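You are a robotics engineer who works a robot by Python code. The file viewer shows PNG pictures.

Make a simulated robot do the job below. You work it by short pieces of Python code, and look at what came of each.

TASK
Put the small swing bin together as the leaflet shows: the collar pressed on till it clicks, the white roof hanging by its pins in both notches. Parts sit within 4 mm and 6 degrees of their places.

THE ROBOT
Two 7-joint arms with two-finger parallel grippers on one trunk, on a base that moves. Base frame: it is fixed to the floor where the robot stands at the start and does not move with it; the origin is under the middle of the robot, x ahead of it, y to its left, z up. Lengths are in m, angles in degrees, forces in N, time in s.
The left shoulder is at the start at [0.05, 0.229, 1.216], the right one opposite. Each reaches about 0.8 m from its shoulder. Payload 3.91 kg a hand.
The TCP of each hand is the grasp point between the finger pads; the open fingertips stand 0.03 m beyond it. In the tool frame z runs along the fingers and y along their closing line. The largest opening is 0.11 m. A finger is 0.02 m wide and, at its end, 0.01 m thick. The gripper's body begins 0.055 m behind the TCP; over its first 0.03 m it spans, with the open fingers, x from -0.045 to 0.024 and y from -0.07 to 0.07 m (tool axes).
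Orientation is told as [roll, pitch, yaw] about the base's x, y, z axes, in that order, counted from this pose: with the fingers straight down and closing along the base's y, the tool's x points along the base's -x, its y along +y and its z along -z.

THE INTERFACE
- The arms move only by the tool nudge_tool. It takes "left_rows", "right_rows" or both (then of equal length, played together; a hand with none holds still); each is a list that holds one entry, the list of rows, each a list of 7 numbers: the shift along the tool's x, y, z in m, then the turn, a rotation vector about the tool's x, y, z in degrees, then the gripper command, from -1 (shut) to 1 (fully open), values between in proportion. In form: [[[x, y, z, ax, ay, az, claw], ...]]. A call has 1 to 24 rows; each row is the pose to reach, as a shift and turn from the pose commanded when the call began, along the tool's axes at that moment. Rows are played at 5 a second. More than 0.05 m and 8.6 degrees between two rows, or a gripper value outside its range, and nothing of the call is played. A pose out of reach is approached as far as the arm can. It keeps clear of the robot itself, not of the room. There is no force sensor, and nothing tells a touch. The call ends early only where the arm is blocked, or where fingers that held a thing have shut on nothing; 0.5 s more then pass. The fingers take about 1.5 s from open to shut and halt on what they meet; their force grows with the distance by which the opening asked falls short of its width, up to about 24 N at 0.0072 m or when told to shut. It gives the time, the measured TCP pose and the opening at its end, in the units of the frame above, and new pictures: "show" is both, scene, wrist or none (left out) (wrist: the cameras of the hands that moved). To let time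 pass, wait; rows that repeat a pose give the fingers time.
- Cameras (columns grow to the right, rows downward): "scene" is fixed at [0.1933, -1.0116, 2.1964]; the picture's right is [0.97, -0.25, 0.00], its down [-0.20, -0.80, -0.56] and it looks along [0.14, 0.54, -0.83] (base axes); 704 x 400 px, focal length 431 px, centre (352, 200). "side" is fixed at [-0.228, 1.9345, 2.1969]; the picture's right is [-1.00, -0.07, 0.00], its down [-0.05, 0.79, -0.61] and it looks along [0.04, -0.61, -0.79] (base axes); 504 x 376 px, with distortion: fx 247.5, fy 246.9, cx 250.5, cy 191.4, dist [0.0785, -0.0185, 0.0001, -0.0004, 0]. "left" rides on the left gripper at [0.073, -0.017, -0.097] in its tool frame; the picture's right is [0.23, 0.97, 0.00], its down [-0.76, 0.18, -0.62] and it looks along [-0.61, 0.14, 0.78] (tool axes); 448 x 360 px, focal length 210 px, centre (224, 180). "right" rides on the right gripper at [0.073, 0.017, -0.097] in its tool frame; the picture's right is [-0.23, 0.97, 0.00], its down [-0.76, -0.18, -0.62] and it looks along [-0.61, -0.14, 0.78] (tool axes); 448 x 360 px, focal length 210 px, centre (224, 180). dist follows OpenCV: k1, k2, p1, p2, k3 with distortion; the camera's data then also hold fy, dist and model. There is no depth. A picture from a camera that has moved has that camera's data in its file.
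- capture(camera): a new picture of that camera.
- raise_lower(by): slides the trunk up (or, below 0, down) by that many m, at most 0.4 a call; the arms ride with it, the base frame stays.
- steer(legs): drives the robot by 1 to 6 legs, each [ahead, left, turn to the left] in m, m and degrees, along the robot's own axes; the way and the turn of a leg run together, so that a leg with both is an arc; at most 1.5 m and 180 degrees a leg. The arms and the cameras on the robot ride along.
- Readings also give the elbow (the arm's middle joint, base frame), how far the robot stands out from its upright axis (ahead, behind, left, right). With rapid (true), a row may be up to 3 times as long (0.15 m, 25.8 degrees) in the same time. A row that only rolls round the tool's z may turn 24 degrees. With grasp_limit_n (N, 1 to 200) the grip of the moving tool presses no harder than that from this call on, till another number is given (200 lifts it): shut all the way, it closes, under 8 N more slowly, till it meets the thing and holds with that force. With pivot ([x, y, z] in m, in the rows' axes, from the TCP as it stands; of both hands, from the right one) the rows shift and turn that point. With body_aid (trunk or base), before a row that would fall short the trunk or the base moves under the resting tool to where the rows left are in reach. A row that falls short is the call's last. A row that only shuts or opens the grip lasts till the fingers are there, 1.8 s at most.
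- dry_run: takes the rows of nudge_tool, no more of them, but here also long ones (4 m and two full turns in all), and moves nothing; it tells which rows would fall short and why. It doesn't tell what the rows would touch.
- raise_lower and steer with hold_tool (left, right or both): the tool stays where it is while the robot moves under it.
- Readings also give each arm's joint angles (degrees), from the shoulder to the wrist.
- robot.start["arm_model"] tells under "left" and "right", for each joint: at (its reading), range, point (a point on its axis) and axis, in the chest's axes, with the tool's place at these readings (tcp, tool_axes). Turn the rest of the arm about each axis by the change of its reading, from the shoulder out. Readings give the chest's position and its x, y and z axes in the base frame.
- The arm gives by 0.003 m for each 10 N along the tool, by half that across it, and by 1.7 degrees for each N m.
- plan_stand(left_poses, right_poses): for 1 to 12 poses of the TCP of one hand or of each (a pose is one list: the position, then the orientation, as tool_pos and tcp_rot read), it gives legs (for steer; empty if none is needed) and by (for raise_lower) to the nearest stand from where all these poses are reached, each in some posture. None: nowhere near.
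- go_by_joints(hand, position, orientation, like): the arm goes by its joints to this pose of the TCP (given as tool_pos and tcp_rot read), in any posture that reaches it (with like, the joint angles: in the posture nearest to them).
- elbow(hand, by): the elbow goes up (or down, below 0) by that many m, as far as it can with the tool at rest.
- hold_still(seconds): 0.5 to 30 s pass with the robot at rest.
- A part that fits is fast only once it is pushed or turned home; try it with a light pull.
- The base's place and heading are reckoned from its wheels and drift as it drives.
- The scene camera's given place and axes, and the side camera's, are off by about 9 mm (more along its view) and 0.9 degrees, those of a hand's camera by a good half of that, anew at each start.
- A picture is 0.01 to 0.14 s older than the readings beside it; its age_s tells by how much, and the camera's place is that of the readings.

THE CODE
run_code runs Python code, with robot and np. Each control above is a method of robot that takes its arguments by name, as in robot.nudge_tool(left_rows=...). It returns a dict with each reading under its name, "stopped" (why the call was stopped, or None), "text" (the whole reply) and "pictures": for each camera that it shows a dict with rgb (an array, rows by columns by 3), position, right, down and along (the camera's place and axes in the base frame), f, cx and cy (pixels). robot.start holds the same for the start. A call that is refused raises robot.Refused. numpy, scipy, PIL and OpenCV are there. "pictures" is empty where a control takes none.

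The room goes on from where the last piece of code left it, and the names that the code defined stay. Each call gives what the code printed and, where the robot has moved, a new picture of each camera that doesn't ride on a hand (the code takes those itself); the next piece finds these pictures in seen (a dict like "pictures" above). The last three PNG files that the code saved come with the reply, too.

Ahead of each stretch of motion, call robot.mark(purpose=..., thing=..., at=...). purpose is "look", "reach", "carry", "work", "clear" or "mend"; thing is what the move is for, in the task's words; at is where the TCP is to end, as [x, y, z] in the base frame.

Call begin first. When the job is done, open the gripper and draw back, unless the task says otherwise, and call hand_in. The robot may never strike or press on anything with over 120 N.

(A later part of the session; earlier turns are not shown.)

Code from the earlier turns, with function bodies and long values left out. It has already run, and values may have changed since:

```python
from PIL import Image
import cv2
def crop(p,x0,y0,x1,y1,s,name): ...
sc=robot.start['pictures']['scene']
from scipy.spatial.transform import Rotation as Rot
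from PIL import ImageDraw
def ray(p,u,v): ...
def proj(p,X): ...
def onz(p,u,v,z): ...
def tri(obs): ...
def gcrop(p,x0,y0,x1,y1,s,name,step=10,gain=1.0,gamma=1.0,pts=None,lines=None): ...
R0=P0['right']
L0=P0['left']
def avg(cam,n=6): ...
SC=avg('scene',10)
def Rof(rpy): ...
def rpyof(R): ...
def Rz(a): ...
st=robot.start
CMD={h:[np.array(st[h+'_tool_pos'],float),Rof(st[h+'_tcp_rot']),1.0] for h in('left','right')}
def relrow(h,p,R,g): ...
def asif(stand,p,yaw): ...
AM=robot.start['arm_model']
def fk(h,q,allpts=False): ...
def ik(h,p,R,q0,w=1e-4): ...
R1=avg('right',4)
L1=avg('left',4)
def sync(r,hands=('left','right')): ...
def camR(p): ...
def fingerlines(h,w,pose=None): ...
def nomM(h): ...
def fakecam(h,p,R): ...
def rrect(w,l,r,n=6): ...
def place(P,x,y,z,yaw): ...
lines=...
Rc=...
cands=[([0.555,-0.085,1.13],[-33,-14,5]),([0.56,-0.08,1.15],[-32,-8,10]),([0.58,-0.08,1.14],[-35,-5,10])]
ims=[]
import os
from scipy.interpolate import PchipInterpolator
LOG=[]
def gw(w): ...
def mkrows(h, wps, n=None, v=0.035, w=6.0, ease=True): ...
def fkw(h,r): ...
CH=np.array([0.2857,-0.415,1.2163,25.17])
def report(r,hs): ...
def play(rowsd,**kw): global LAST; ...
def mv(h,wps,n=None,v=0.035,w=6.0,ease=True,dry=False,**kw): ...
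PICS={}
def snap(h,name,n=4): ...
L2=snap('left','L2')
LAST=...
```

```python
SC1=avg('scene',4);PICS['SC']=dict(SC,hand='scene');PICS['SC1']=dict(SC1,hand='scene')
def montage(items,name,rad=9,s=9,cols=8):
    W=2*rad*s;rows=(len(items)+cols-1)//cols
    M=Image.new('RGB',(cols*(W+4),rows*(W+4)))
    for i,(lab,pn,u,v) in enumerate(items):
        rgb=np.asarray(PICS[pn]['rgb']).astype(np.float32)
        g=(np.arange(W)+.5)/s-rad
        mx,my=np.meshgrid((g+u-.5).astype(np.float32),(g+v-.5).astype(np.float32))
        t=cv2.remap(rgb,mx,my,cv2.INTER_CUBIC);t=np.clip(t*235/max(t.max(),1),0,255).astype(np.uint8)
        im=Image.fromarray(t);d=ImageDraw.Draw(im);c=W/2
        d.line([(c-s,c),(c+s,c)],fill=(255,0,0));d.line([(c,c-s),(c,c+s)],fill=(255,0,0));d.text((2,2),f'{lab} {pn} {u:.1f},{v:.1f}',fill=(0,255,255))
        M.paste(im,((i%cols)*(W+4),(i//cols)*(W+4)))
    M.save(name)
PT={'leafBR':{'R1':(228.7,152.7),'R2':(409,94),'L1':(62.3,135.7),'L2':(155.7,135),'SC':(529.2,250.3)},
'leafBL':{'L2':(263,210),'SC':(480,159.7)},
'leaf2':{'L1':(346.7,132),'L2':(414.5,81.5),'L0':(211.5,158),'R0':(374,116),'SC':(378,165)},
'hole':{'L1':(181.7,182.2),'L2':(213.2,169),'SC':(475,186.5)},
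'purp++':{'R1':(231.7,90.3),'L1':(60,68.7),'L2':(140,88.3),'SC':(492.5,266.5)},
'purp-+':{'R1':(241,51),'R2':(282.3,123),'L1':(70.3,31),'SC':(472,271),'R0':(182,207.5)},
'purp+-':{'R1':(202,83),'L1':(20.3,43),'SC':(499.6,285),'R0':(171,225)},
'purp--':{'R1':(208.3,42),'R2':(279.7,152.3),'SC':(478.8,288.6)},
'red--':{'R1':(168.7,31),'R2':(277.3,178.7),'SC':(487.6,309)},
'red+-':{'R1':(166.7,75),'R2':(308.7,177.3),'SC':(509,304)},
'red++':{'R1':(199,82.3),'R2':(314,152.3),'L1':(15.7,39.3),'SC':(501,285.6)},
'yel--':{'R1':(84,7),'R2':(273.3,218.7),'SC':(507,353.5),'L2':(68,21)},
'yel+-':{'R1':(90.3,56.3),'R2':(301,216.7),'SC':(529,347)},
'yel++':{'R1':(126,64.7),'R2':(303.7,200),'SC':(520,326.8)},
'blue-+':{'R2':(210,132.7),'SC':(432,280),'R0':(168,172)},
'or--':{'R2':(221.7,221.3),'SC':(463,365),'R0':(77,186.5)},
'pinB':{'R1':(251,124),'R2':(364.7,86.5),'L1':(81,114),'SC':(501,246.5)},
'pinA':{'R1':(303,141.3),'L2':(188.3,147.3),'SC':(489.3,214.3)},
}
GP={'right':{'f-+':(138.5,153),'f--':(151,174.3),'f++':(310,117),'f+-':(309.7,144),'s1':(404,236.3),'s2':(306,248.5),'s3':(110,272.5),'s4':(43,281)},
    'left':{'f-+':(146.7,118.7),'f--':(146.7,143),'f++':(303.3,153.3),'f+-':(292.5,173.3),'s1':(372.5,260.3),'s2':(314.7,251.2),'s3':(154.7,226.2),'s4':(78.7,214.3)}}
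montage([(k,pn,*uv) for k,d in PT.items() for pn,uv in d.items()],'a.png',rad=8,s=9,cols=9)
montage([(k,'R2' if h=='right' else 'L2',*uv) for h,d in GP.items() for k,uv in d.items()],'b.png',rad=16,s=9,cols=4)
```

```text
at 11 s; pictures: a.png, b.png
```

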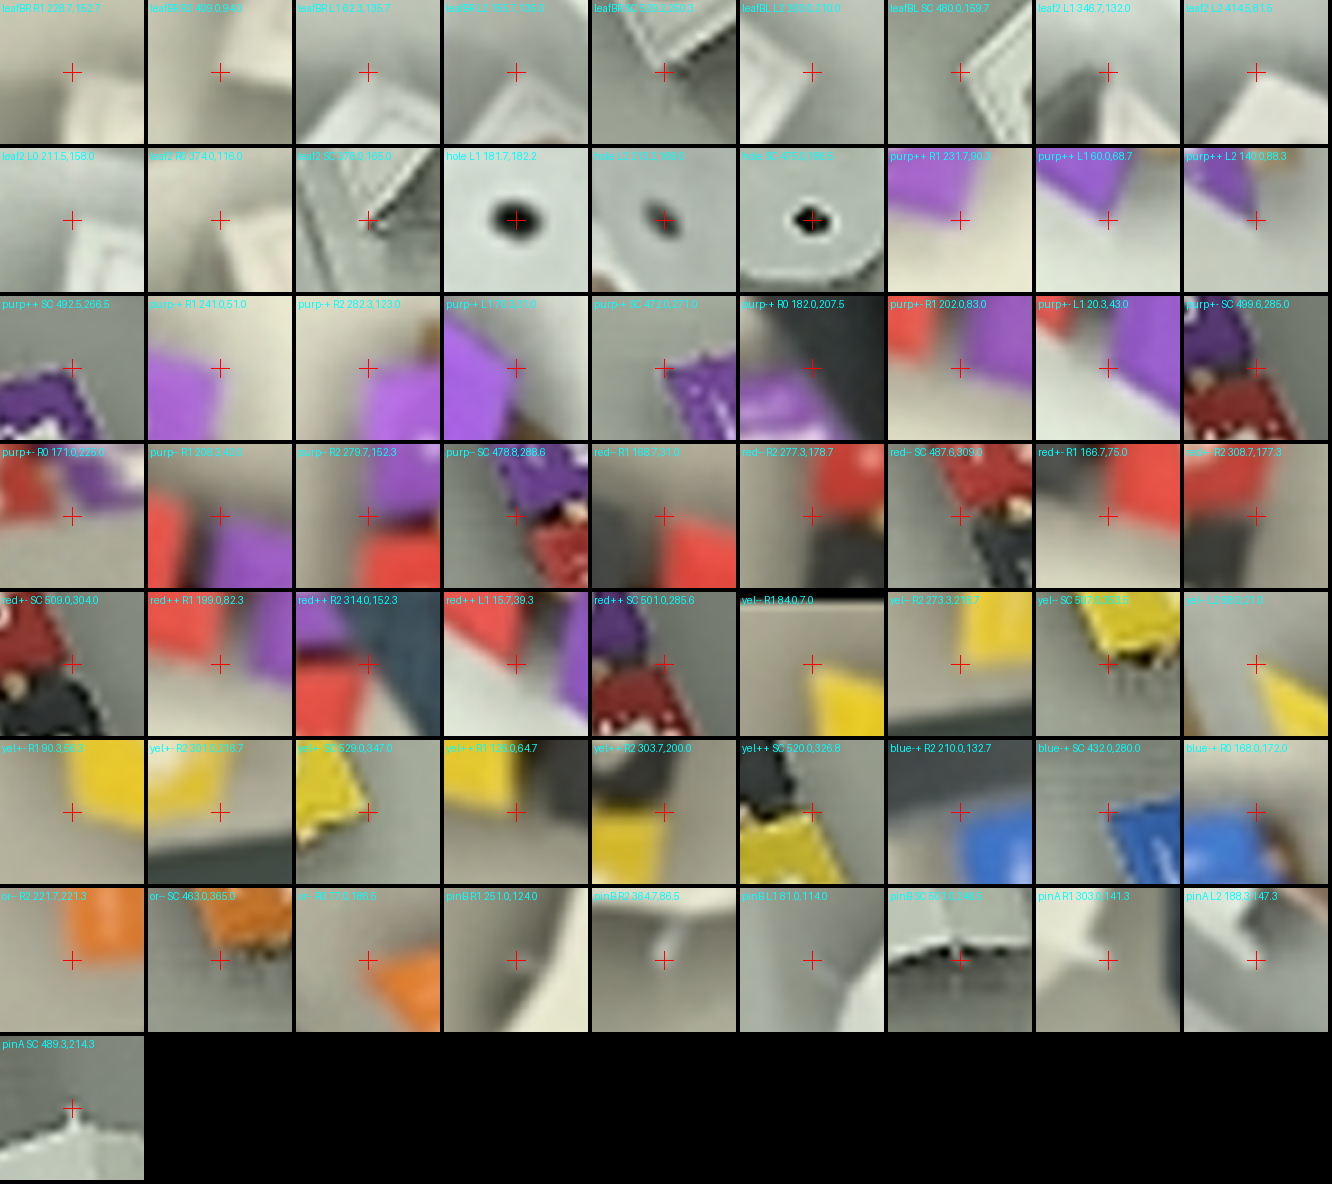

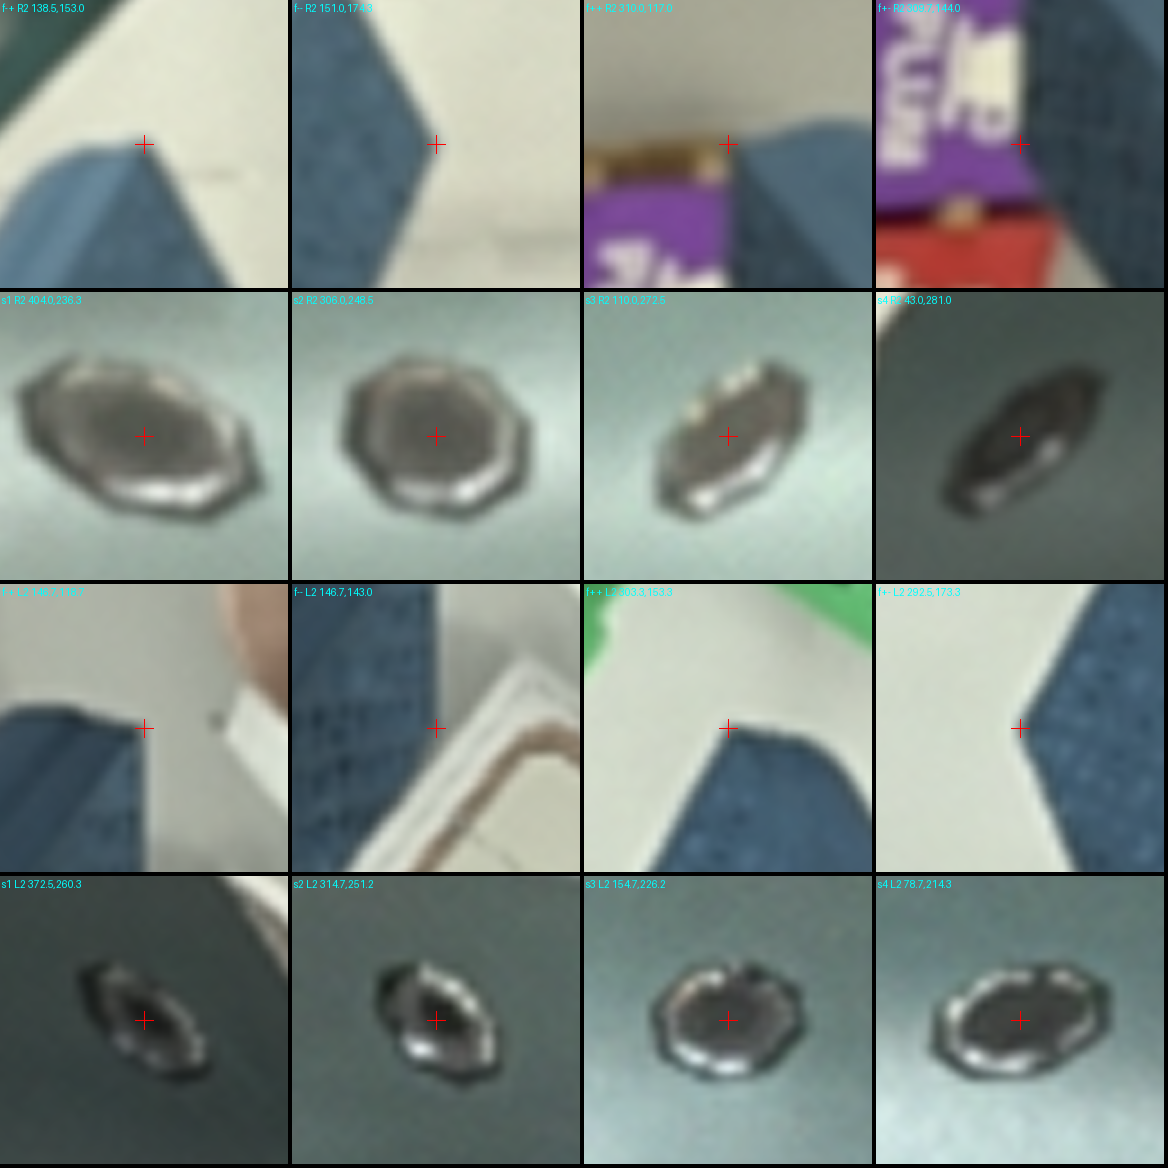

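```python
del PT['purp-+']['R0'],PT['purp+-']['R0'],PT['blue-+']['R0']
PT['or--']['R0']=(77,187.3);PT['or--']['SC']=(463,364.3);PT['red--']['SC']=(488.3,308.6);PT['red+-']['R2']=(308,176.8);PT['red++']['R2']=(313.8,152.8)
GP['right'].update({'s1':(403.6,236.6),'s2':(306,248.6),'s3':(110.4,273),'s4':(43.5,281.6)});GP['left'].update({'s1':(372.5,260.6),'s2':(315,251.5),'s4':(78.8,214.5)})
PAR={};BL={}
def par(n,v,s,reset=False):
    v=np.atleast_1d(np.array(v,float))
    if n not in PAR or reset: PAR[n]=dict(v=v.copy(),m=v.copy(),s=np.broadcast_to(np.array(s,float),v.shape).copy())
def V(n): return PAR[n]['v']
def rv(a): return cv2.Rodrigues(np.radians(np.array(a,float)))[0]
NOM={h:nomM(h) for h in('left','right')}
for h in('left','right'): par('m_'+h,np.zeros(6),[.005]*3+[.6]*3);par('f_'+h,[0.],[0.5])
par('m_scene',np.zeros(6),[.015]*3+[1.]*3);par('odo',np.zeros(3),[.015,.015,1.])
def toolpose0(pn):
    p=PICS[pn]
    if 'T0' not in p:
        h=p['hand'];t,M=NOM[h];Rc_=camR(p)@M.T;pc=p['position']-Rc_@t
        Rr=Rof(p['r'][h+'_tcp_rot']);pr=np.array(p['r'][h+'_tool_pos'])
        p['T0']=((pc+pr)/2,Rot.from_matrix([Rc_,Rr]).mean().as_matrix())
        print(pn,'cam-derived minus reading',pc-pr)
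    return p['T0']
def toolpose(pn):
    p,R=toolpose0(pn);d=V('p_'+pn);p=p+d[:3];R=rv(d[3:])@R
    if pn in('R0','L0'):
        o=V('odo');Q=rv([0,0,o[2]]);p=Q@p+[o[0],o[1],0];R=Q@R
    return p,R
def mount(h):
    t,M=NOM[h];m=V('m_'+h);return t+m[:3],rv(m[3:])@M
def camdeps(pn):
    h=PICS[pn]['hand']
    if h=='scene': return ['m_scene']
    par('p_'+pn,np.zeros(6),[.0008]*3+[.1]*3)
    return ['m_'+h,'f_'+h,'p_'+pn]+(['odo'] if pn in('R0','L0') else [])
def C(pn):
    p=PICS[pn];h=p['hand']
    if h=='scene':
        m=V('m_scene');pos=sc['position']+m[:3];M=rv(m[3:])@SCR;f=p['f']
    else:
        camdeps(pn);pt,R=toolpose(pn);t,M=mount(h);pos=pt+R@t;M=R@M;f=p['f']+V('f_'+h)[0]
    return dict(position=pos,right=M[:,0],down=M[:,1],along=M[:,2],f=f,cx=p['cx'],cy=p['cy'],rgb=p['rgb'])
SCR=camR(sc)
def Ctool(h):
    t,M=mount(h);return dict(position=t,right=M[:,0],down=M[:,1],along=M[:,2],f=209.8+V('f_'+h)[0],cx=224.,cy=180.)
def addpt(k,d,sig=0.5):
    if 'X_'+k not in PAR: par('X_'+k,tri([(C(pn),*uv) for pn,uv in d.items()])[0],1.)
    for pn,uv in d.items():
        BL[('pt',k,pn)]=(camdeps(pn)+['X_'+k],lambda k=k,pn=pn,uv=uv:(proj(C(pn),V('X_'+k))[0]-uv)/sig)
for k,d in PT.items(): addpt(k,d,0.8 if 'pin' in k else 0.5)
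par('grip',[.01,.03,.055, .024,-.06,.024,.05],[.001,.0007,.0002, .003,.02,.02,.02])
def gripmodel():
    a,z,w,sx,sz,y1,y2=V('grip')
    return {'f-+':(a,-w,z),'f--':(-a,-w,z),'f++':(a,w,z),'f+-':(-a,w,z),'s1':(sx,y2,sz),'s2':(sx,y1,sz),'s3':(sx,-y1,sz),'s4':(sx,-y2,sz)}
for h in GP:
    BL[('grip',h)]=(['grip','m_'+h,'f_'+h],lambda h=h:((proj(Ctool(h),np.array([gripmodel()[k] for k in GP[h]]))-np.array(list(GP[h].values())))/0.35).ravel())
COV={}
def solve(free=None,it=6,verbose=True):
    names=[n for n in PAR if free is None or n in free];off={};N=0
    for n in names: off[n]=N;N+=len(V(n))
    for _ in range(it):
        H=np.zeros((N,N));g=np.zeros(N);cost=0;cnt=0
        for n in names:
            i=off[n]+np.arange(len(V(n)));H[i,i]+=1/PAR[n]['s']**2;g[i]+=(V(n)-PAR[n]['m'])/PAR[n]['s']**2
        for key,(deps,f) in BL.items():
            deps=[d for d in dict.fromkeys(deps) if d in off]
            if not deps: continue
            r0=f();cols=[];idx=[]
            for d in deps:
                v=V(d)
                for j in range(len(v)):
                    e=1e-6 if PAR[d]['s'][j]<0.09 else 1e-5
                    v[j]+=e;cols.append((f()-r0)/e);v[j]-=e;idx.append(off[d]+j)
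            J=np.array(cols).T;w=1/(1+(r0/ROB.get(key[0],2.0))**2)
            H[np.ix_(idx,idx)]+=J.T@(J*w[:,None]);g[idx]+=J.T@(w*r0);cost+=(w*r0**2).sum();cnt+=len(r0)
        dx=-np.linalg.solve(H,g)
        for n in names: PAR[n]['v']+=dx[off[n]:off[n]+len(V(n))]
    sd=np.sqrt(np.diag(np.linalg.inv(H)))
    for n in names: COV[n]=sd[off[n]:off[n]+len(V(n))]
    if verbose: print('rms',np.sqrt(cost/cnt),cnt)
ROB={'edge':0.6}
def show(*ns):
    for n in ns: print(n,V(n),'+-',COV.get(n))
solve()
show('m_left','m_right','f_left','f_right','m_scene','odo','grip')
for k in PT: print(k,V('X_'+k),{pn:(proj(C(pn),V('X_'+k))[0]-uv).round(1).tolist() for pn,uv in PT[k].items()})
for h in GP: print(BL[('grip',h)][1]()*.35)
```

```text
R1 cam-derived minus reading [-0.0013 -0.0016 -0.0015]
R2 cam-derived minus reading [-0.0001 -0.0005  0.0019]
L1 cam-derived minus reading [ 0.0006  0.0011 -0.0004]
L2 cam-derived minus reading [ 0.0001  0.0016 -0.0006]
L0 cam-derived minus reading [ 0.0005 -0.0011  0.0012]
R0 cam-derived minus reading [-0.      0.0005 -0.0005]
rms 0.4893295076259013 154
m_left [ 0.0004  0.0013 -0.0038  1.0484 -0.2301  0.0658] +- [0.0005 0.0003 0.0009 0.0734 0.1431 0.0907]
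m_right [-0.0052 -0.0011  0.0069 -0.0533 -0.2001 -0.3215] +- [0.0004 0.0002 0.0008 0.0655 0.1358 0.0896]
f_left [-0.2141] +- [0.4368]
f_right [-0.0909] +- [0.418]
m_scene [ 0.0023 -0.0012 -0.0056  0.2613 -0.0356  0.4137] +- [0.009  0.0087 0.009  0.3456 0.3774 0.1952]
odo [-0.0005  0.0052  0.0601] +- [0.0019 0.003  0.23  ]
grip [ 0.0092  0.0298  0.0551  0.0221 -0.0623  0.025   0.0456] +- [0.0001 0.0007 0.0002 0.0005 0.0008 0.0003 0.0004]
leafBR [ 0.9526 -0.4854  0.8628] {'R1': [0.2, 0.3], 'R2': [-0.2, 0.0], 'L1': [-0.6, 0.2], 'L2': [0.6, 0.3], 'SC': [-0.5, 0.2]}
leafBL [ 0.9529 -0.0674  0.8627] {'L2': [0.0, -0.1], 'SC': [0.1, -0.2]}
leaf2 [ 0.549  -0.0002  0.8662] {'L1': [0.0, -0.1], 'L2': [-0.0, 0.1], 'L0': [0.0, 0.1], 'R0': [0.0, -0.1], 'SC': [-0.2, 0.2]}
hole [ 0.8544 -0.2186  0.9152] {'L1': [0.0, -0.1], 'L2': [-0.0, -0.0], 'SC': [0.1, -0.1]}
purp++ [ 0.8001 -0.5157  0.8726] {'R1': [0.1, 0.0], 'L1': [-0.1, -0.2], 'L2': [0.1, 0.8], 'SC': [-0.4, 0.3]}
purp-+ [ 0.729 -0.515  0.872] {'R1': [0.3, 0.1], 'R2': [0.1, 0.5], 'L1': [0.2, -0.0], 'SC': [0.1, 0.4]}
purp+- [ 0.7997 -0.5782  0.872 ] {'R1': [-0.3, 0.0], 'L1': [0.2, -0.2], 'SC': [0.3, -1.1]}
purp-- [ 0.7279 -0.5773  0.8736] {'R1': [-0.1, -0.2], 'R2': [-0.0, -0.2], 'SC': [0.6, -0.2]}
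red-- [ 0.7272 -0.6475  0.8745] {'R1': [0.1, 0.0], 'R2': [0.0, 0.1], 'SC': [-0.1, 0.1]}
red+- [ 0.798  -0.6481  0.8744] {'R1': [-0.3, -0.8], 'R2': [0.8, -0.3], 'SC': [0.0, -0.3]}
red++ [ 0.7987 -0.5845  0.8738] {'R1': [-0.4, -0.3], 'R2': [0.0, -0.6], 'L1': [-0.3, 0.3], 'SC': [-0.4, -0.1]}
yel-- [ 0.7254 -0.7876  0.8721] {'R1': [-0.1, 0.3], 'R2': [-0.0, -0.1], 'SC': [-0.1, -0.2], 'L2': [-0.0, -0.4]}
yel+- [ 0.7978 -0.7874  0.8738] {'R1': [0.5, 0.0], 'R2': [-0.4, 0.6], 'SC': [0.3, 0.2]}
yel++ [ 0.7982 -0.7244  0.8729] {'R1': [0.1, -0.0], 'R2': [0.3, 0.1], 'SC': [-0.2, 0.2]}
blue-+ [ 0.5898 -0.5162  0.88  ] {'R2': [-0.3, -0.1], 'SC': [1.0, 0.1]}
or-- [ 0.5859 -0.7852  0.871 ] {'R2': [0.3, -0.1], 'SC': [-0.4, 0.0], 'R0': [-0.1, 0.1]}
pinB [ 0.8566 -0.4579  0.8839] {'R1': [0.2, -0.2], 'R2': [-0.1, 0.1], 'L1': [0.0, 0.3], 'SC': [0.3, 0.2]}
pinA [ 0.872  -0.3263  0.8855] {'R1': [0.1, 0.4], 'L2': [0.1, -1.5], 'SC': [0.3, -0.4]}
[ 0.3468 -0.2117 -0.1385  0.0243  0.1252  0.1539 -0.4137  0.0436 -0.0482
 -0.1326  0.0796  0.0664  0.0331  0.1521 -0.0723 -0.062 ]
[-0.0686  0.0044 -0.076   0.187   0.148  -0.08    0.0601 -0.0968 -0.1021
 -0.0172  0.0274  0.0484  0.0869  0.1148 -0.0386 -0.1571]
at 11 s; pictures: none, as the robot has not moved
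```

```python
from scipy.ndimage import map_coordinates,gaussian_filter1d
par('zt',[0.86],.01)
par('body',[.672,-.268,-5],[.05,.05,10]);par('bodyD',[.088,.12,.013,.13,.003],[.01,.01,.005,.02,.002])
par('liner',[.607,-.412,7,0,0,0],[.05,.05,10,1e-5,1e-3,1e-3]);par('linerD',[.078,.11,.01,.145,.0015],[.01,.01,.005,.02,.001])
par('grid',[.638,-.088,-6,0,0,0],[.05,.05,10,1e-5,1e-3,1e-3]);par('gridD',[.07,.1,.008,.01,.13,.007],[.01,.01,.004,.01,.03,.003])
def frame(n):
    v=V(n)
    if len(v)==3: return np.array([v[0],v[1],V('zt')[0]]),rv([0,0,v[2]])
    return np.array([v[0],v[1],V('zt')[0]+v[3]]),rv([0,0,v[2]])@rv([v[4],v[5],0])
def ring(n,D,z,inset=0,nn=7):
    w,l,r=V(D)[:3];p,R=frame(n)
    return (rrect(w-2*inset,l-2*inset,max(r-inset,1e-4),nn)+[0,0,z])@R.T+p
def hull2(uv):
    i=cv2.convexHull(uv.astype(np.float32),returnPoints=False)[:,0];return uv[np.r_[i,i[0]]]
def curve(kind,n,D):
    if kind=='out': return lambda c:proj(c,ring(n,D,V(D)[3]))
    if kind=='in': return lambda c:proj(c,ring(n,D,V(D)[3],V(D)[4]))
    if kind=='mid': return lambda c:proj(c,ring(n,D,V(D)[3],V(D)[4]/2))
    if kind=='hull': return lambda c:hull2(proj(c,np.vstack([ring(n,D,V(D)[3]),ring(n,D,0)])))
def sdist(uv,P):
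    A=uv[:-1];d=uv[1:]-A;L=np.maximum((d*d).sum(1),1e-12);ok=L>1e-10;A=A[ok];d=d[ok];L=L[ok]
    W=P[:,None]-A[None];t=np.clip((W*d).sum(2)/L,0,1);E=W-t[...,None]*d;e=(E*E).sum(2);j=e.argmin(1);i=np.arange(len(P))
    s=np.sign(d[j,0]*W[i,j,1]-d[j,1]*W[i,j,0]);return s*np.sqrt(e[i,j])
EP={}
def addedge(key,pn,deps,cf,P,sig=0.5):
    P=np.array(P,float);EP[(key,pn)]=(P,cf)
    if len(P)==0: BL.pop(('edge',key,pn),None);return
    sig=sig*max(1,np.sqrt(len(P)/25))
    BL[('edge',key,pn)]=(camdeps(pn)+deps,lambda:sdist(cf(C(pn)),P)/sig)
def oe(kind,n,D,pn,P,sig=0.5): addedge((kind,n),pn,[n,D,'zt'],curve(kind,n,D),P,sig)
t3=lambda L:np.array(L,float)/3
oe('hull','body','bodyD','L1',t3([(497,365),(520,400),(580,443),(640,485),(662,492),(700,472),(750,423),(770,390),(760,335),(748,300),(700,250),(650,200),(620,184),(590,212),(550,275),(520,322)]),3)
oe('hull','body','bodyD','L2',t3([(461,215),(464,280),(470,335),(520,378),(580,425),(612,439),(680,385),(735,345),(755,290),(766,245),(740,213),(680,174),(625,145),(560,165),(490,193)]),3)
oe('hull','body','bodyD','R1',t3([(1013,200),(1030,150),(1060,90),(1070,238),(1130,268),(1200,292),(1275,311),(1320,285),(1275,39),(1330,60)]),3)
oe('out','body','bodyD','R1',t3([(1140,197),(1180,135),(1215,82)]),3)
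oe('hull','liner','linerD','R2',t3([(464,130),(480,195),(520,310),(550,385),(580,407),(660,394),(740,376),(754,350),(742,250),(720,110),(708,62),(680,41),(600,62),(490,100)]),3)
oe('hull','liner','linerD','L1',t3([(236,20),(243,60),(300,104),(400,163),(480,210),(510,219),(560,172),(590,120),(625,35)]),3)
oe('hull','liner','linerD','L2',t3([(230,10),(255,85),(280,150),(340,185),(403,212),(480,186),(578,140),(578,70),(576,10)]),3)
oe('hull','liner','linerD','R1',t3([(863,10),(875,45),(950,55),(1050,65),(1150,74),(1200,65),(1232,10)]),3)
oe('out','grid','gridD','L2',t3([(826,332),(845,290),(870,242),(892,226),(940,250),(1040,314),(1060,340),(1030,378),(990,420),(965,433),(930,416),(850,355)]),3)
oe('out','grid','gridD','L1',t3([(786,405),(820,372),(855,342),(870,336),(900,368),(935,410),(945,428),(925,450),(866,484),(835,460),(800,424)]),3)
solve(['body','bodyD','liner','linerD','grid','gridD','zt'],it=12)
show('zt','body','bodyD','liner','linerD','grid','gridD')
def view(pn,box,s,name,gain=1.6,gamma=1.,keys=None,extra=None,step=0,pts=True):
    x0,y0,x1,y1=box;c=C(pn);gcrop(c,x0,y0,x1,y1,s,name,step=step,gain=gain,gamma=gamma,lines=extra)
    im=Image.open(name);d=ImageDraw.Draw(im)
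    for (key,p_),(P,cf) in EP.items():
        if p_!=pn or (keys is not None and key not in keys): continue
        d.line([((u-x0)*s,(v-y0)*s) for u,v in cf(c)],fill=(0,255,255))
        if pts:
            for u,v in P: d.ellipse([(u-x0)*s-1.5,(v-y0)*s-1.5,(u-x0)*s+1.5,(v-y0)*s+1.5],fill=(255,0,0))
    im.save(name)
view('L2',(70,0,370,170),4.5,'a.png');view('L1',(70,0,330,175),5,'b.png');view('R2',(140,0,270,145),6,'c.png')
```

```text
rms 0.20801767418962222 106
zt [0.8591] +- [0.0031]
body [ 0.6752 -0.2602 -2.4533] +- [0.0012 0.0014 1.8869]
bodyD [0.095  0.1228 0.0141 0.1228 0.003 ] +- [0.0025 0.0031 0.0037 0.004  0.002 ]
liner [ 0.6092 -0.403   7.0422  0.      0.     -0.    ] +- [0.0011 0.0013 1.5032 0.     0.001  0.001 ]
linerD [0.0875 0.1128 0.0112 0.1394 0.0015] +- [0.0026 0.003  0.0034 0.0044 0.001 ]
grid [ 0.6362 -0.087  -5.9769  0.      0.     -0.    ] +- [0.0024 0.0017 2.899  0.     0.001  0.001 ]
gridD [0.0745 0.1039 0.0085 0.0129 0.13   0.007 ] +- [0.0034 0.0035 0.0036 0.0051 0.03   0.003 ]
at 11 s; pictures: a.png, b.png, c.png
```

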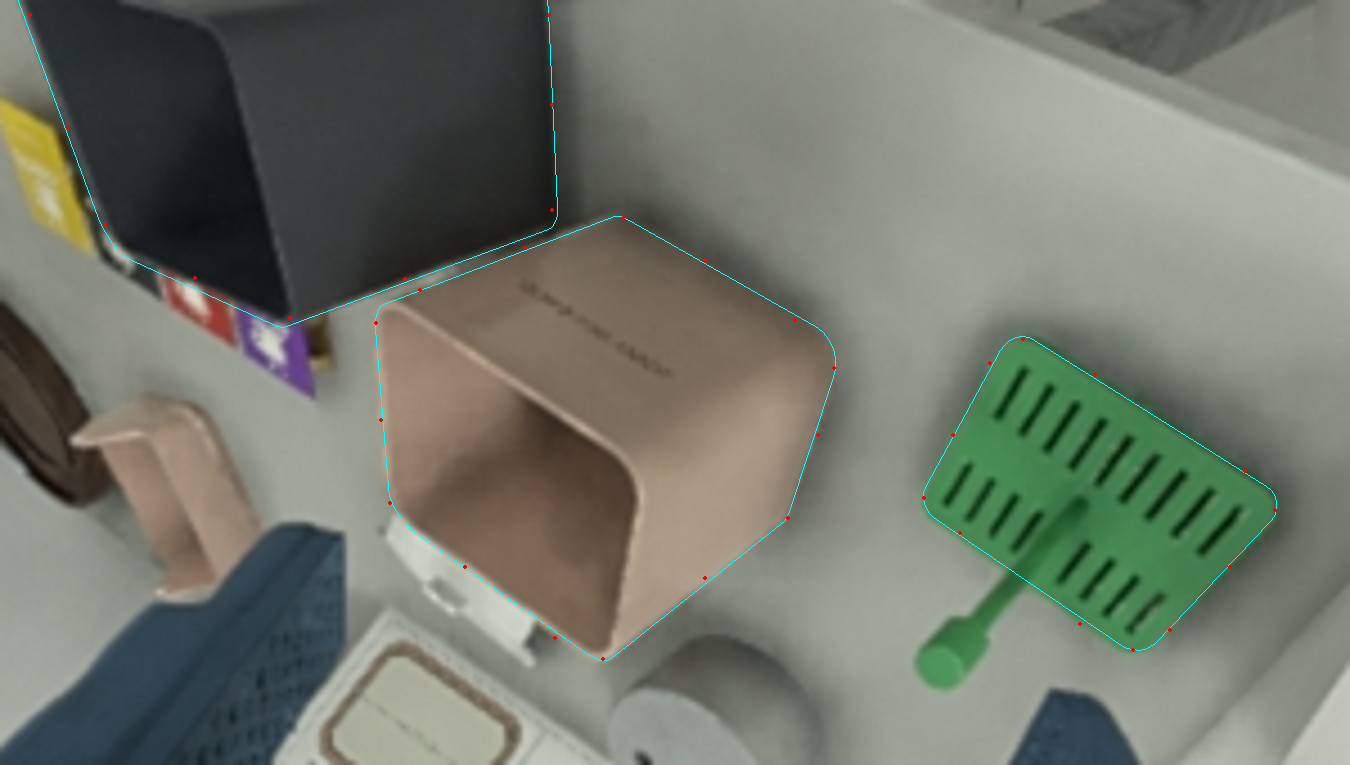

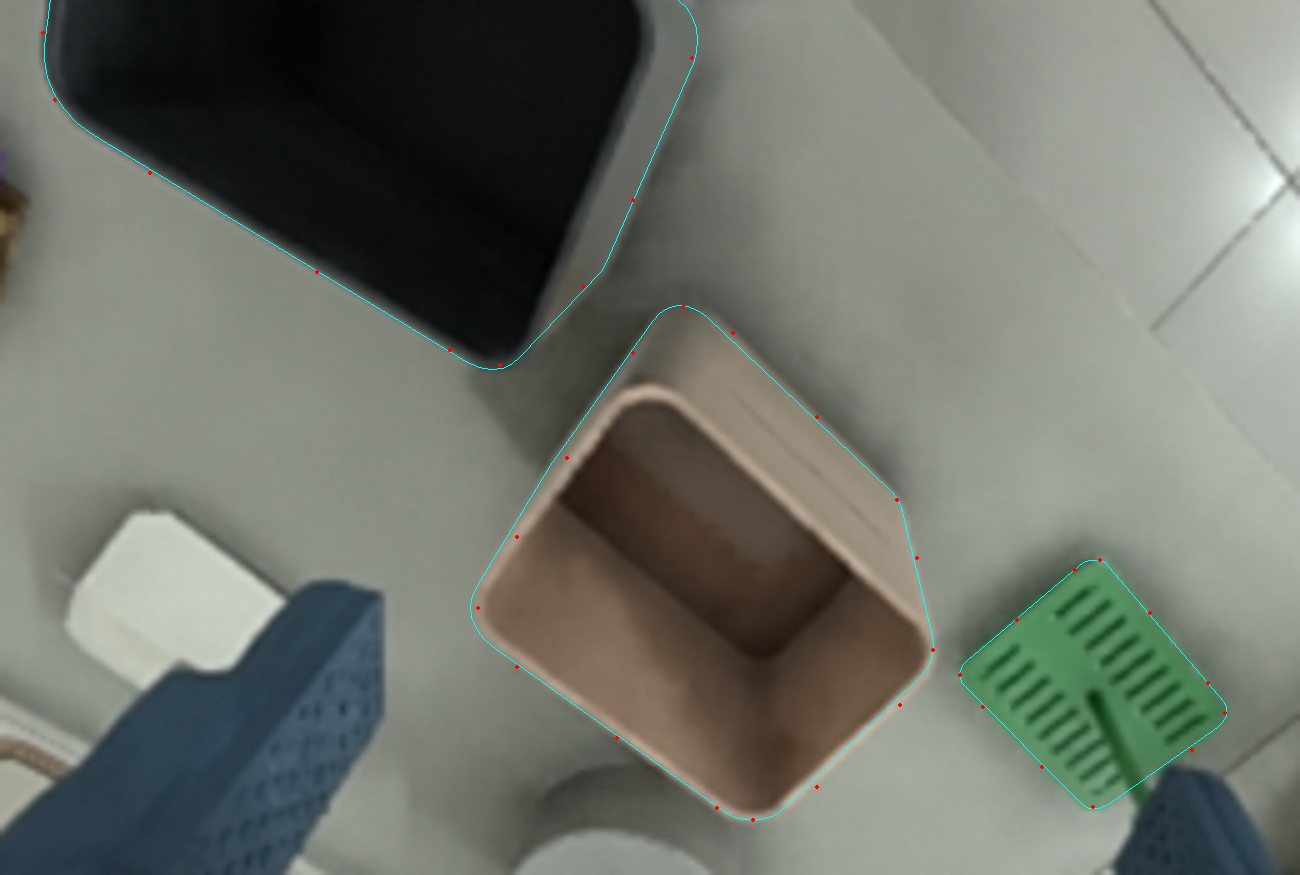

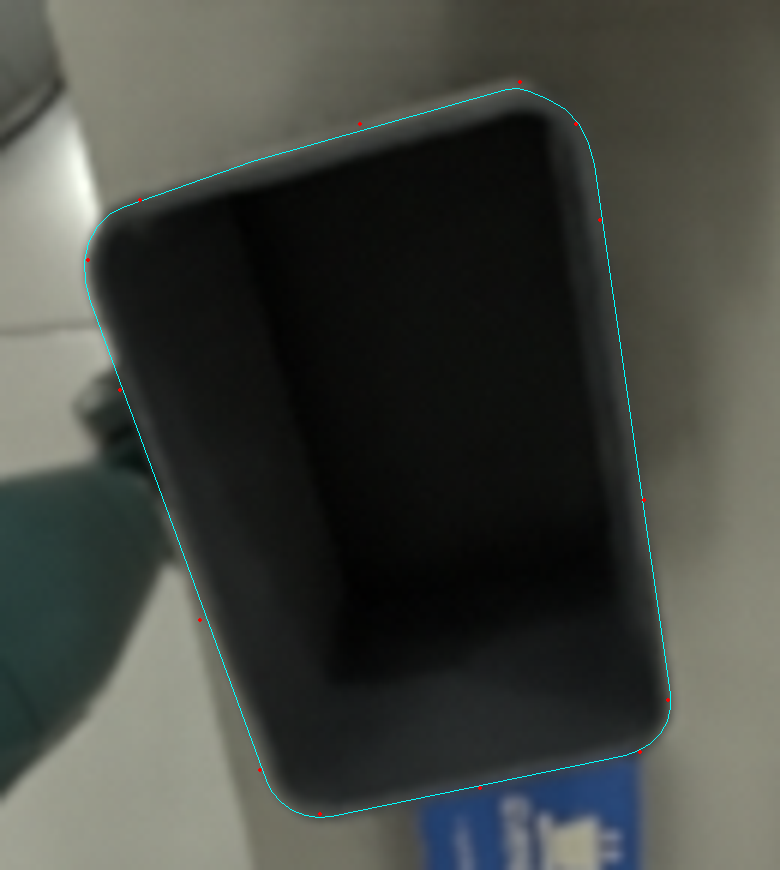

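```python
GM={}
for h,polys in {'right':[[(0,300),(40,244),(56,243),(98,180),(111,176),(123,152),(140,150),(154,174),(122,242),(349,210),(306,146),(306,115),(324,111),(345,130),(360,131),(424,190),(448,190),(448,360),(0,360)]],
  'left':[[(0,218),(22,195),(44,176),(58,176),(102,130),(115,130),(131,113),(150,116),(150,144),(116,195),(311,228),(289,174),(302,150),(317,153),(328,176),(340,180),(375,236),(448,330),(448,360),(0,360)]]}.items():
    m=np.zeros((360,448),np.uint8);cv2.fillPoly(m,[np.array(p,np.int32) for p in polys],1);GM[h]=m
def chan(rgb,c):
    a=np.asarray(rgb).astype(float)
    if c=='lum': return a.mean(2)
    if c=='dark': return -a.mean(2)
    if c=='tan': return 300*(a[...,0]-a[...,1])/(a.mean(2)+15)
    if c=='green': return 100*(a[...,1]-a[...,0])/(a.mean(2)+15)
def findedge(pn,cf,c,rng=2.0,thr=3,excl=(),incl=None,mode='edge',sp=2.0,usegm=True):
    uv=cf(C(pn));I=chan(PICS[pn]['rgb'],c);h=PICS[pn]['hand']
    area=np.sum(uv[:-1,0]*uv[1:,1]-uv[1:,0]*uv[:-1,1]) if np.allclose(uv[0],uv[-1]) else 1.
    s=np.r_[0,np.cumsum(np.linalg.norm(np.diff(uv,axis=0),axis=1))];out=[]
    at=lambda t:np.array([np.interp(t,s,uv[:,0]),np.interp(t,s,uv[:,1])])
    for t in np.arange(.5,s[-1]-.5,sp):
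        p=at(t);d=at(t+.5)-at(t-.5);d/=np.linalg.norm(d);n=np.array([-d[1],d[0]])*np.sign(area) # inward
        if not(3<p[0]<I.shape[1]-3 and 3<p[1]<I.shape[0]-3): continue
        if usegm and h in GM and GM[h][int(p[1]),int(p[0])]: continue
        if any(a<p[0]<c_ and b<p[1]<d_ for a,b,c_,d_ in excl): continue
        if incl is not None and not any(a<p[0]<c_ and b<p[1]<d_ for a,b,c_,d_ in incl): continue
        k=np.arange(-rng-2,rng+2.01,.1)
        pr=np.mean([map_coordinates(I,[p[1]-.5+k*n[1]+j*d[1],p[0]-.5+k*n[0]+j*d[0]],order=1,mode='nearest') for j in(-1,-.5,0,.5,1)],0)
        g=gaussian_filter1d(pr,4,order=1)*10 if mode=='edge' else -gaussian_filter1d(pr-pr.mean(),6,order=2)*100
        g=g[20:-20];kk=k[20:-20];i=g.argmax()
        if g[i]>thr and 0<i<len(g)-1: out.append(p+kk[i]*n)
    return np.array(out)
def ae(kind,n,D,pn,c,sig=0.5,**kw):
    P=findedge(pn,curve(kind,n,D),c,**kw);oe(kind,n,D,pn,P,sig)
for it in range(2):
    rg=2.5 if it==0 else 1.5
    ae('hull','body','bodyD','L1','tan',rng=rg);ae('hull','body','bodyD','L2','tan',rng=rg);ae('hull','body','bodyD','R1','tan',rng=rg,excl=[(330,0,415,66)])
    ae('hull','body','bodyD','R0','tan',rng=rg);ae('hull','body','bodyD','SC','tan',rng=rg,excl=[(400,212,442,260),(400,224,460,260)])
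    for pn in('L1','L2','R1','R0','SC'): ae('mid','body','bodyD',pn,'lum',rng=rg,mode='ridge',thr=6,sig=0.7)
    ae('in','body','bodyD','L1','dark',rng=1.5,incl=[(172,70,260,125)],sig=.7);ae('in','body','bodyD','R1','dark',rng=1.5,thr=8,sig=.7)
    ae('hull','liner','linerD','R2','dark',rng=rg,excl=[(150,60,175,95),(180,0,236,30),(208,120,248,140)]);ae('in','liner','linerD','R2','dark',rng=rg,incl=[(180,0,232,35)])
    ae('hull','liner','linerD','L1','dark',rng=rg,excl=[(172,0,230,80)]);ae('in','liner','linerD','L1','dark',rng=rg,incl=[(172,0,230,70)])
    ae('hull','liner','linerD','L2','dark',rng=rg,excl=[(90,48,135,75)]);ae('in','liner','linerD','L2','dark',rng=rg,incl=[(117,5,140,60)],thr=2)
    ae('hull','liner','linerD','R1','dark',rng=rg,excl=[(315,0,400,40)],thr=2);ae('in','liner','linerD','R1','dark',rng=rg,incl=[(310,0,400,40)])
    ae('hull','liner','linerD','R0','dark',rng=rg,excl=[(170,185,190,225)]);ae('hull','liner','linerD','L0','dark',rng=rg);ae('hull','liner','linerD','SC','dark',rng=rg,sig=.8)
    for pn in('L0','L1','L2'): ae('out','grid','gridD',pn,'green',rng=rg)
    ae('out','grid','gridD','SC','green',rng=rg,excl=[(414,180,430,200)])
    solve(it=4)
show('m_left','m_right','f_left','f_right','m_scene','odo','grip','zt','body','bodyD','liner','linerD','grid','gridD',*[n for n in PAR if n.startswith('p_')])
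def eres(sel=None):
    for (key,pn),(P,cf) in EP.items():
        if len(P) and (sel is None or pn in sel): e=sdist(cf(C(pn)),P);print(key,pn,len(P),'med',np.median(e).round(2),'mad',np.median(abs(e)).round(2))
eres()
view('L2',(70,0,370,170),4.5,'a.png');view('L1',(70,0,330,175),5,'b.png');view('R1',(280,0,448,115),7,'c.png')
```

```text
rms 0.31644234918691205 2103
rms 0.30440324145348874 2067
m_left [ 0.0013  0.0014 -0.0038  1.0965 -0.5286  0.1063] +- [0.0004 0.0002 0.0008 0.0638 0.0968 0.0775]
m_right [-0.0044 -0.0012  0.0069 -0.0771 -0.4469 -0.3744] +- [0.0003 0.0002 0.0008 0.0573 0.0957 0.0753]
f_left [-0.0157] +- [0.3802]
f_right [-0.314] +- [0.3665]
m_scene [ 0.0132 -0.0006 -0.0005  0.349   0.4014  0.3326] +- [0.0056 0.0056 0.0053 0.2216 0.2247 0.1343]
odo [-0.0019  0.0032  0.2516] +- [0.0015 0.0019 0.146 ]
grip [ 0.0092  0.0299  0.0552  0.0228 -0.0626  0.025   0.0455] +- [0.0001 0.0007 0.0002 0.0004 0.0008 0.0002 0.0004]
zt [0.8614] +- [0.0012]
body [ 0.6749 -0.2597 -3.4957] +- [0.0006 0.0005 0.2023]
bodyD [0.0952 0.1226 0.0159 0.1223 0.0024] +- [0.0004 0.0005 0.0006 0.0005 0.0002]
liner [ 0.6102 -0.4029  7.3203  0.     -0.      0.    ] +- [0.0005 0.0005 0.1428 0.     0.001  0.001 ]
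linerD [0.0853 0.1134 0.0105 0.1373 0.0018] +- [0.0004 0.0005 0.0005 0.0006 0.0002]
grid [ 0.639  -0.0868 -6.3605 -0.      0.     -0.    ] +- [0.0008 0.0008 0.3421 0.     0.001  0.001 ]
gridD [0.077  0.1052 0.0111 0.0083 0.13   0.007 ] +- [0.0004 0.0005 0.001  0.0009 0.03   0.003 ]
p_R1 [-0.0008  0.0002  0.0004  0.0531  0.0111  0.1129] +- [0.0006 0.0007 0.0006 0.0825 0.0856 0.0713]
p_R2 [ 0.0009  0.0006 -0.0002  0.0291 -0.0193 -0.0365] +- [0.0006 0.0005 0.0006 0.0896 0.0871 0.0791]
p_L1 [-0.0005 -0.0011 -0.0001 -0.0497 -0.1145 -0.0141] +- [0.0005 0.0005 0.0006 0.0768 0.0805 0.0731]
p_L2 [ 0.0003  0.0003 -0.0003  0.0004  0.0163 -0.041 ] +- [0.0006 0.0007 0.0006 0.0744 0.0817 0.0765]
p_L0 [ 0.0004 -0.     -0.0001  0.0261 -0.0141  0.0213] +- [0.0007 0.0007 0.0007 0.0838 0.0889 0.0865]
p_R0 [-0.0004  0.      0.0003 -0.0704  0.0384  0.0127] +- [0.0007 0.0007 0.0007 0.0846 0.0887 0.09  ]
('hull', 'body') L1 119 med -0.0 mad 0.66
('hull', 'body') L2 151 med -0.13 mad 0.38
('hull', 'body') R1 70 med 0.22 mad 0.44
('out', 'body') R1 3 med 1.07 mad 1.07
('hull', 'liner') R2 94 med 0.04 mad 0.63
('hull', 'liner') L1 58 med -0.1 mad 0.1
('hull', 'liner') L2 66 med 0.06 mad 0.18
('hull', 'liner') R1 19 med 1.14 mad 1.14
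('out', 'grid') L2 108 med 0.09 mad 0.11
('out', 'grid') L1 70 med -0.21 mad 0.32
('hull', 'body') R0 79 med 0.58 mad 0.58
('hull', 'body') SC 50 med 0.34 mad 0.34
('mid', 'body') L1 127 med 0.08 mad 0.1
('mid', 'body') L2 98 med 0.06 mad 0.1
('mid', 'body') R1 97 med 0.29 mad 0.3
('mid', 'body') R0 53 med 0.07 mad 0.16
('mid', 'body') SC 53 med 0.16 mad 0.26
('in', 'body') L1 56 med -0.08 mad 0.09
('in', 'body') R1 96 med -0.18 mad 0.25
('in', 'liner') R2 27 med -0.04 mad 0.07
('in', 'liner') L1 36 med 0.08 mad 0.09
('in', 'liner') L2 27 med -0.11 mad 0.11
('in', 'liner') R1 47 med -0.01 mad 0.08
('hull', 'liner') R0 76 med 0.16 mad 0.19
('hull', 'liner') L0 63 med 0.01 mad 0.11
('hull', 'liner') SC 75 med 0.07 mad 0.12
('out', 'grid') L0 61 med 0.1 mad 0.19
('out', 'grid') SC 34 med -0.0 mad 0.11
at 11 s; pictures: a.png, b.png, c.png
```

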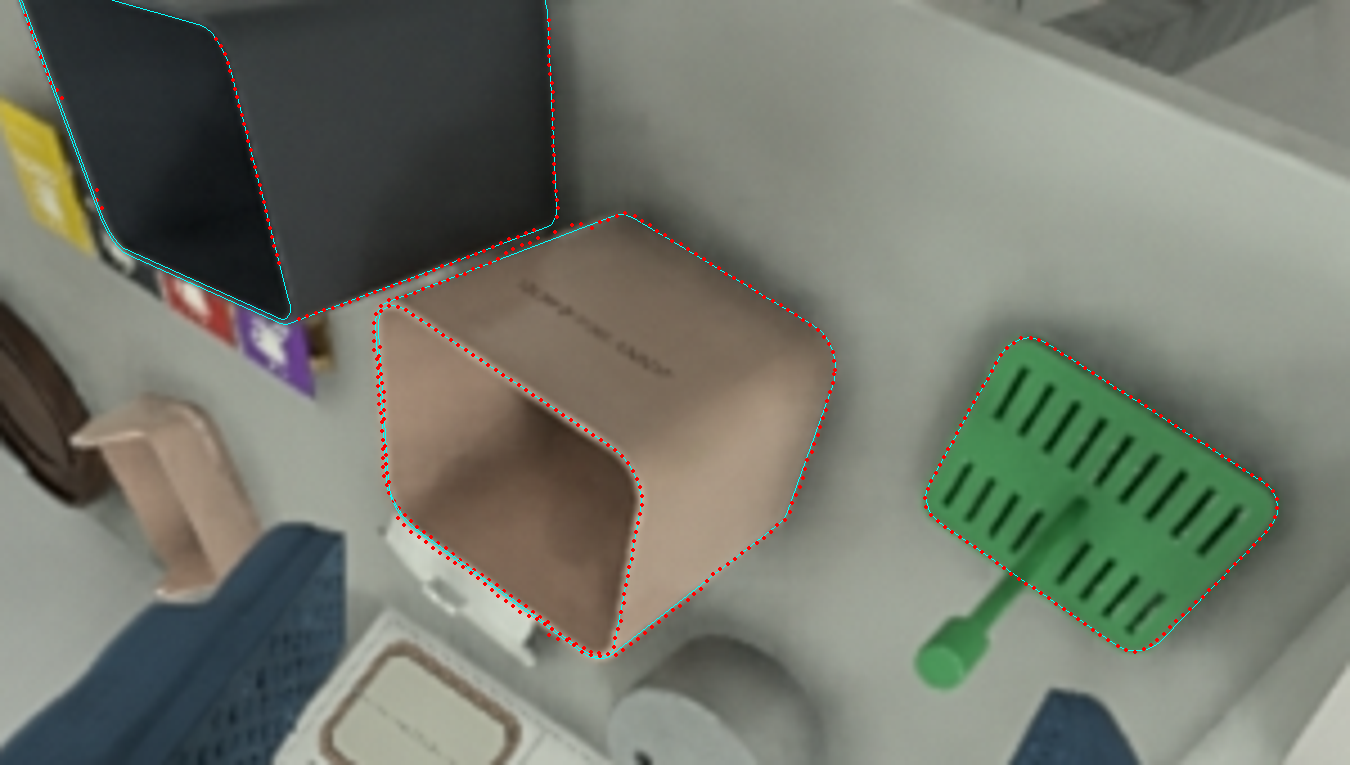

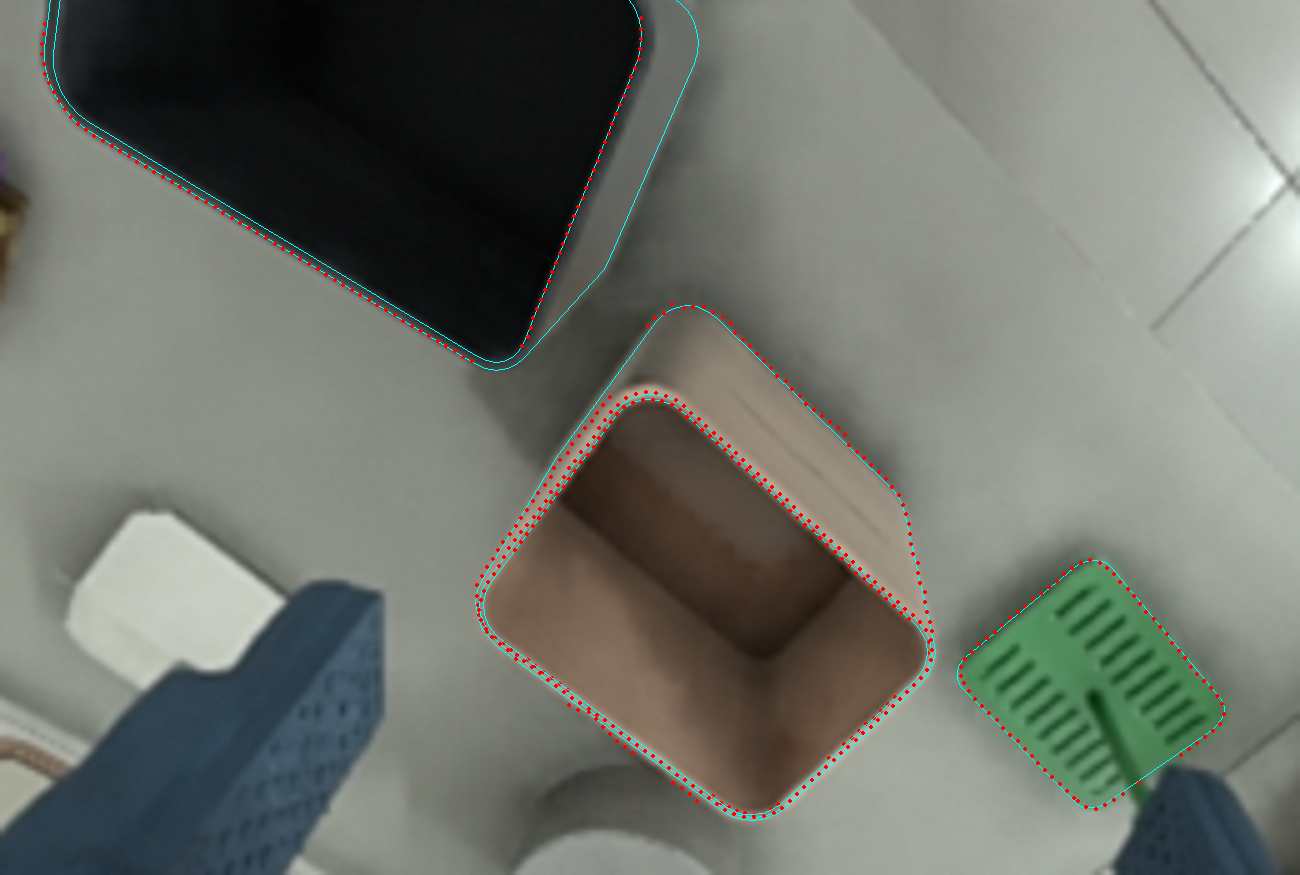

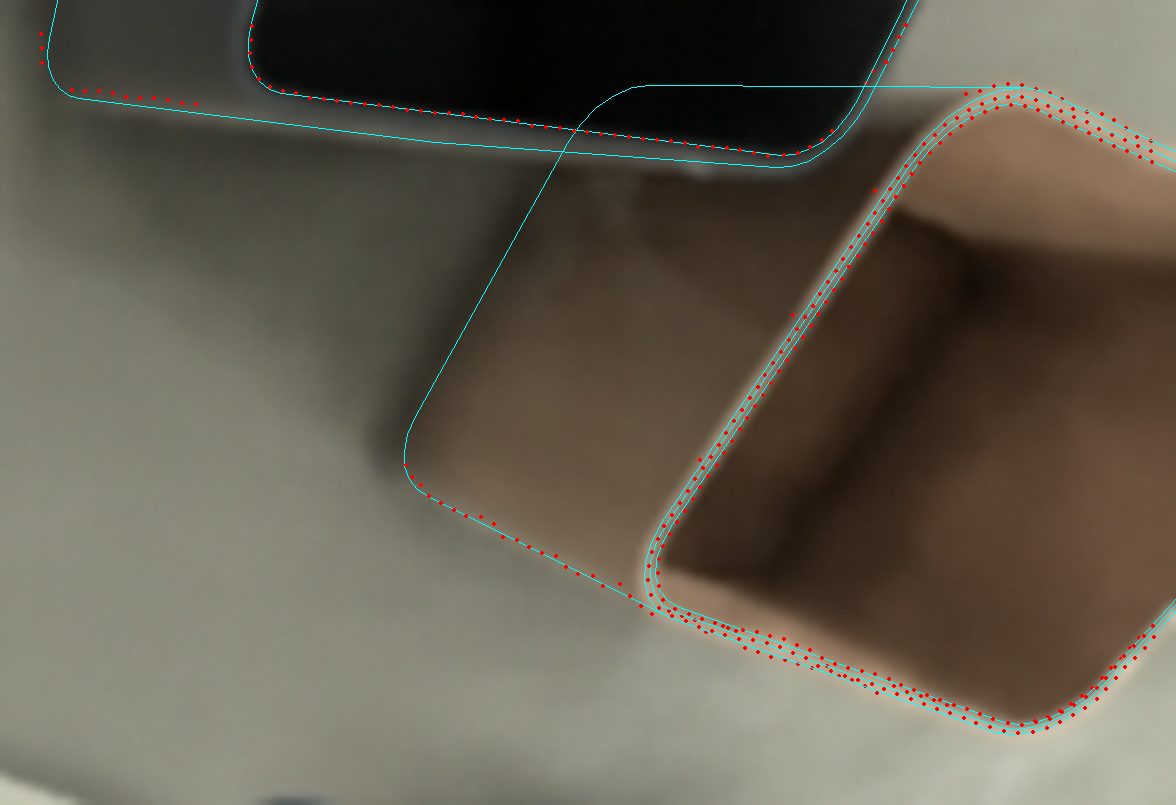

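```python
EP.pop((('out','body'),'R1'));BL.pop(('edge',('out','body'),'R1'))
pt,Rt=toolpose('R2');print(pt,rpyof(Rt))
CMD['right'][0]=pt.copy();CMD['right'][1]=Rt.copy()
robot.mark(purpose='reach',thing='black liner',at=[0.6102,-0.4029,1.0157])
r=mv('right',[([0.6115,-0.4034,1.075],[0,0,-82.7],1),([0.6102,-0.4029,1.0157],[0,0,-82.7],1)],v=0.03)
R3=snap('right','R3');L3=snap('left','L3')
view('R3',(0,0,448,260),3,'a.png',extra=[ring('liner','linerD',V('linerD')[3]),ring('liner','linerD',V('linerD')[3],.002)])
view('L3',(40,0,280,170),5,'b.png',extra=[ring('liner','linerD',V('linerD')[3])]+fingerlines('right',.11,toolpose('R3')))
```

```text
[ 0.6262 -0.4087  1.1598] [  0.2526   0.0754 -82.8017]
t 13.0 stopped None trunk [-0.436, 0.067] base [0.2854, -0.4142, 25.1]
right cmd [ 0.6102 -0.4029  1.0157] [  0.    0.  -82.7] read [0.6082, -0.4045, 1.0154] [-0.2, -0.1, -82.9] fk [ 0.6075 -0.4038  1.0156] [ -0.24  -0.14 -82.6 ] w 0.1101 q [96.2, 42.8, -98.8, 135.6, -89.8, 83.6, 20.2] elbow [0.7308, -0.6782, 1.2366]
R3 cam-derived minus reading [-0.0008 -0.0002 -0.0004]
L3 cam-derived minus reading [ 0.0005  0.0025 -0.0003]
at 13 s; pictures: scene, side, a.png, b.png
```

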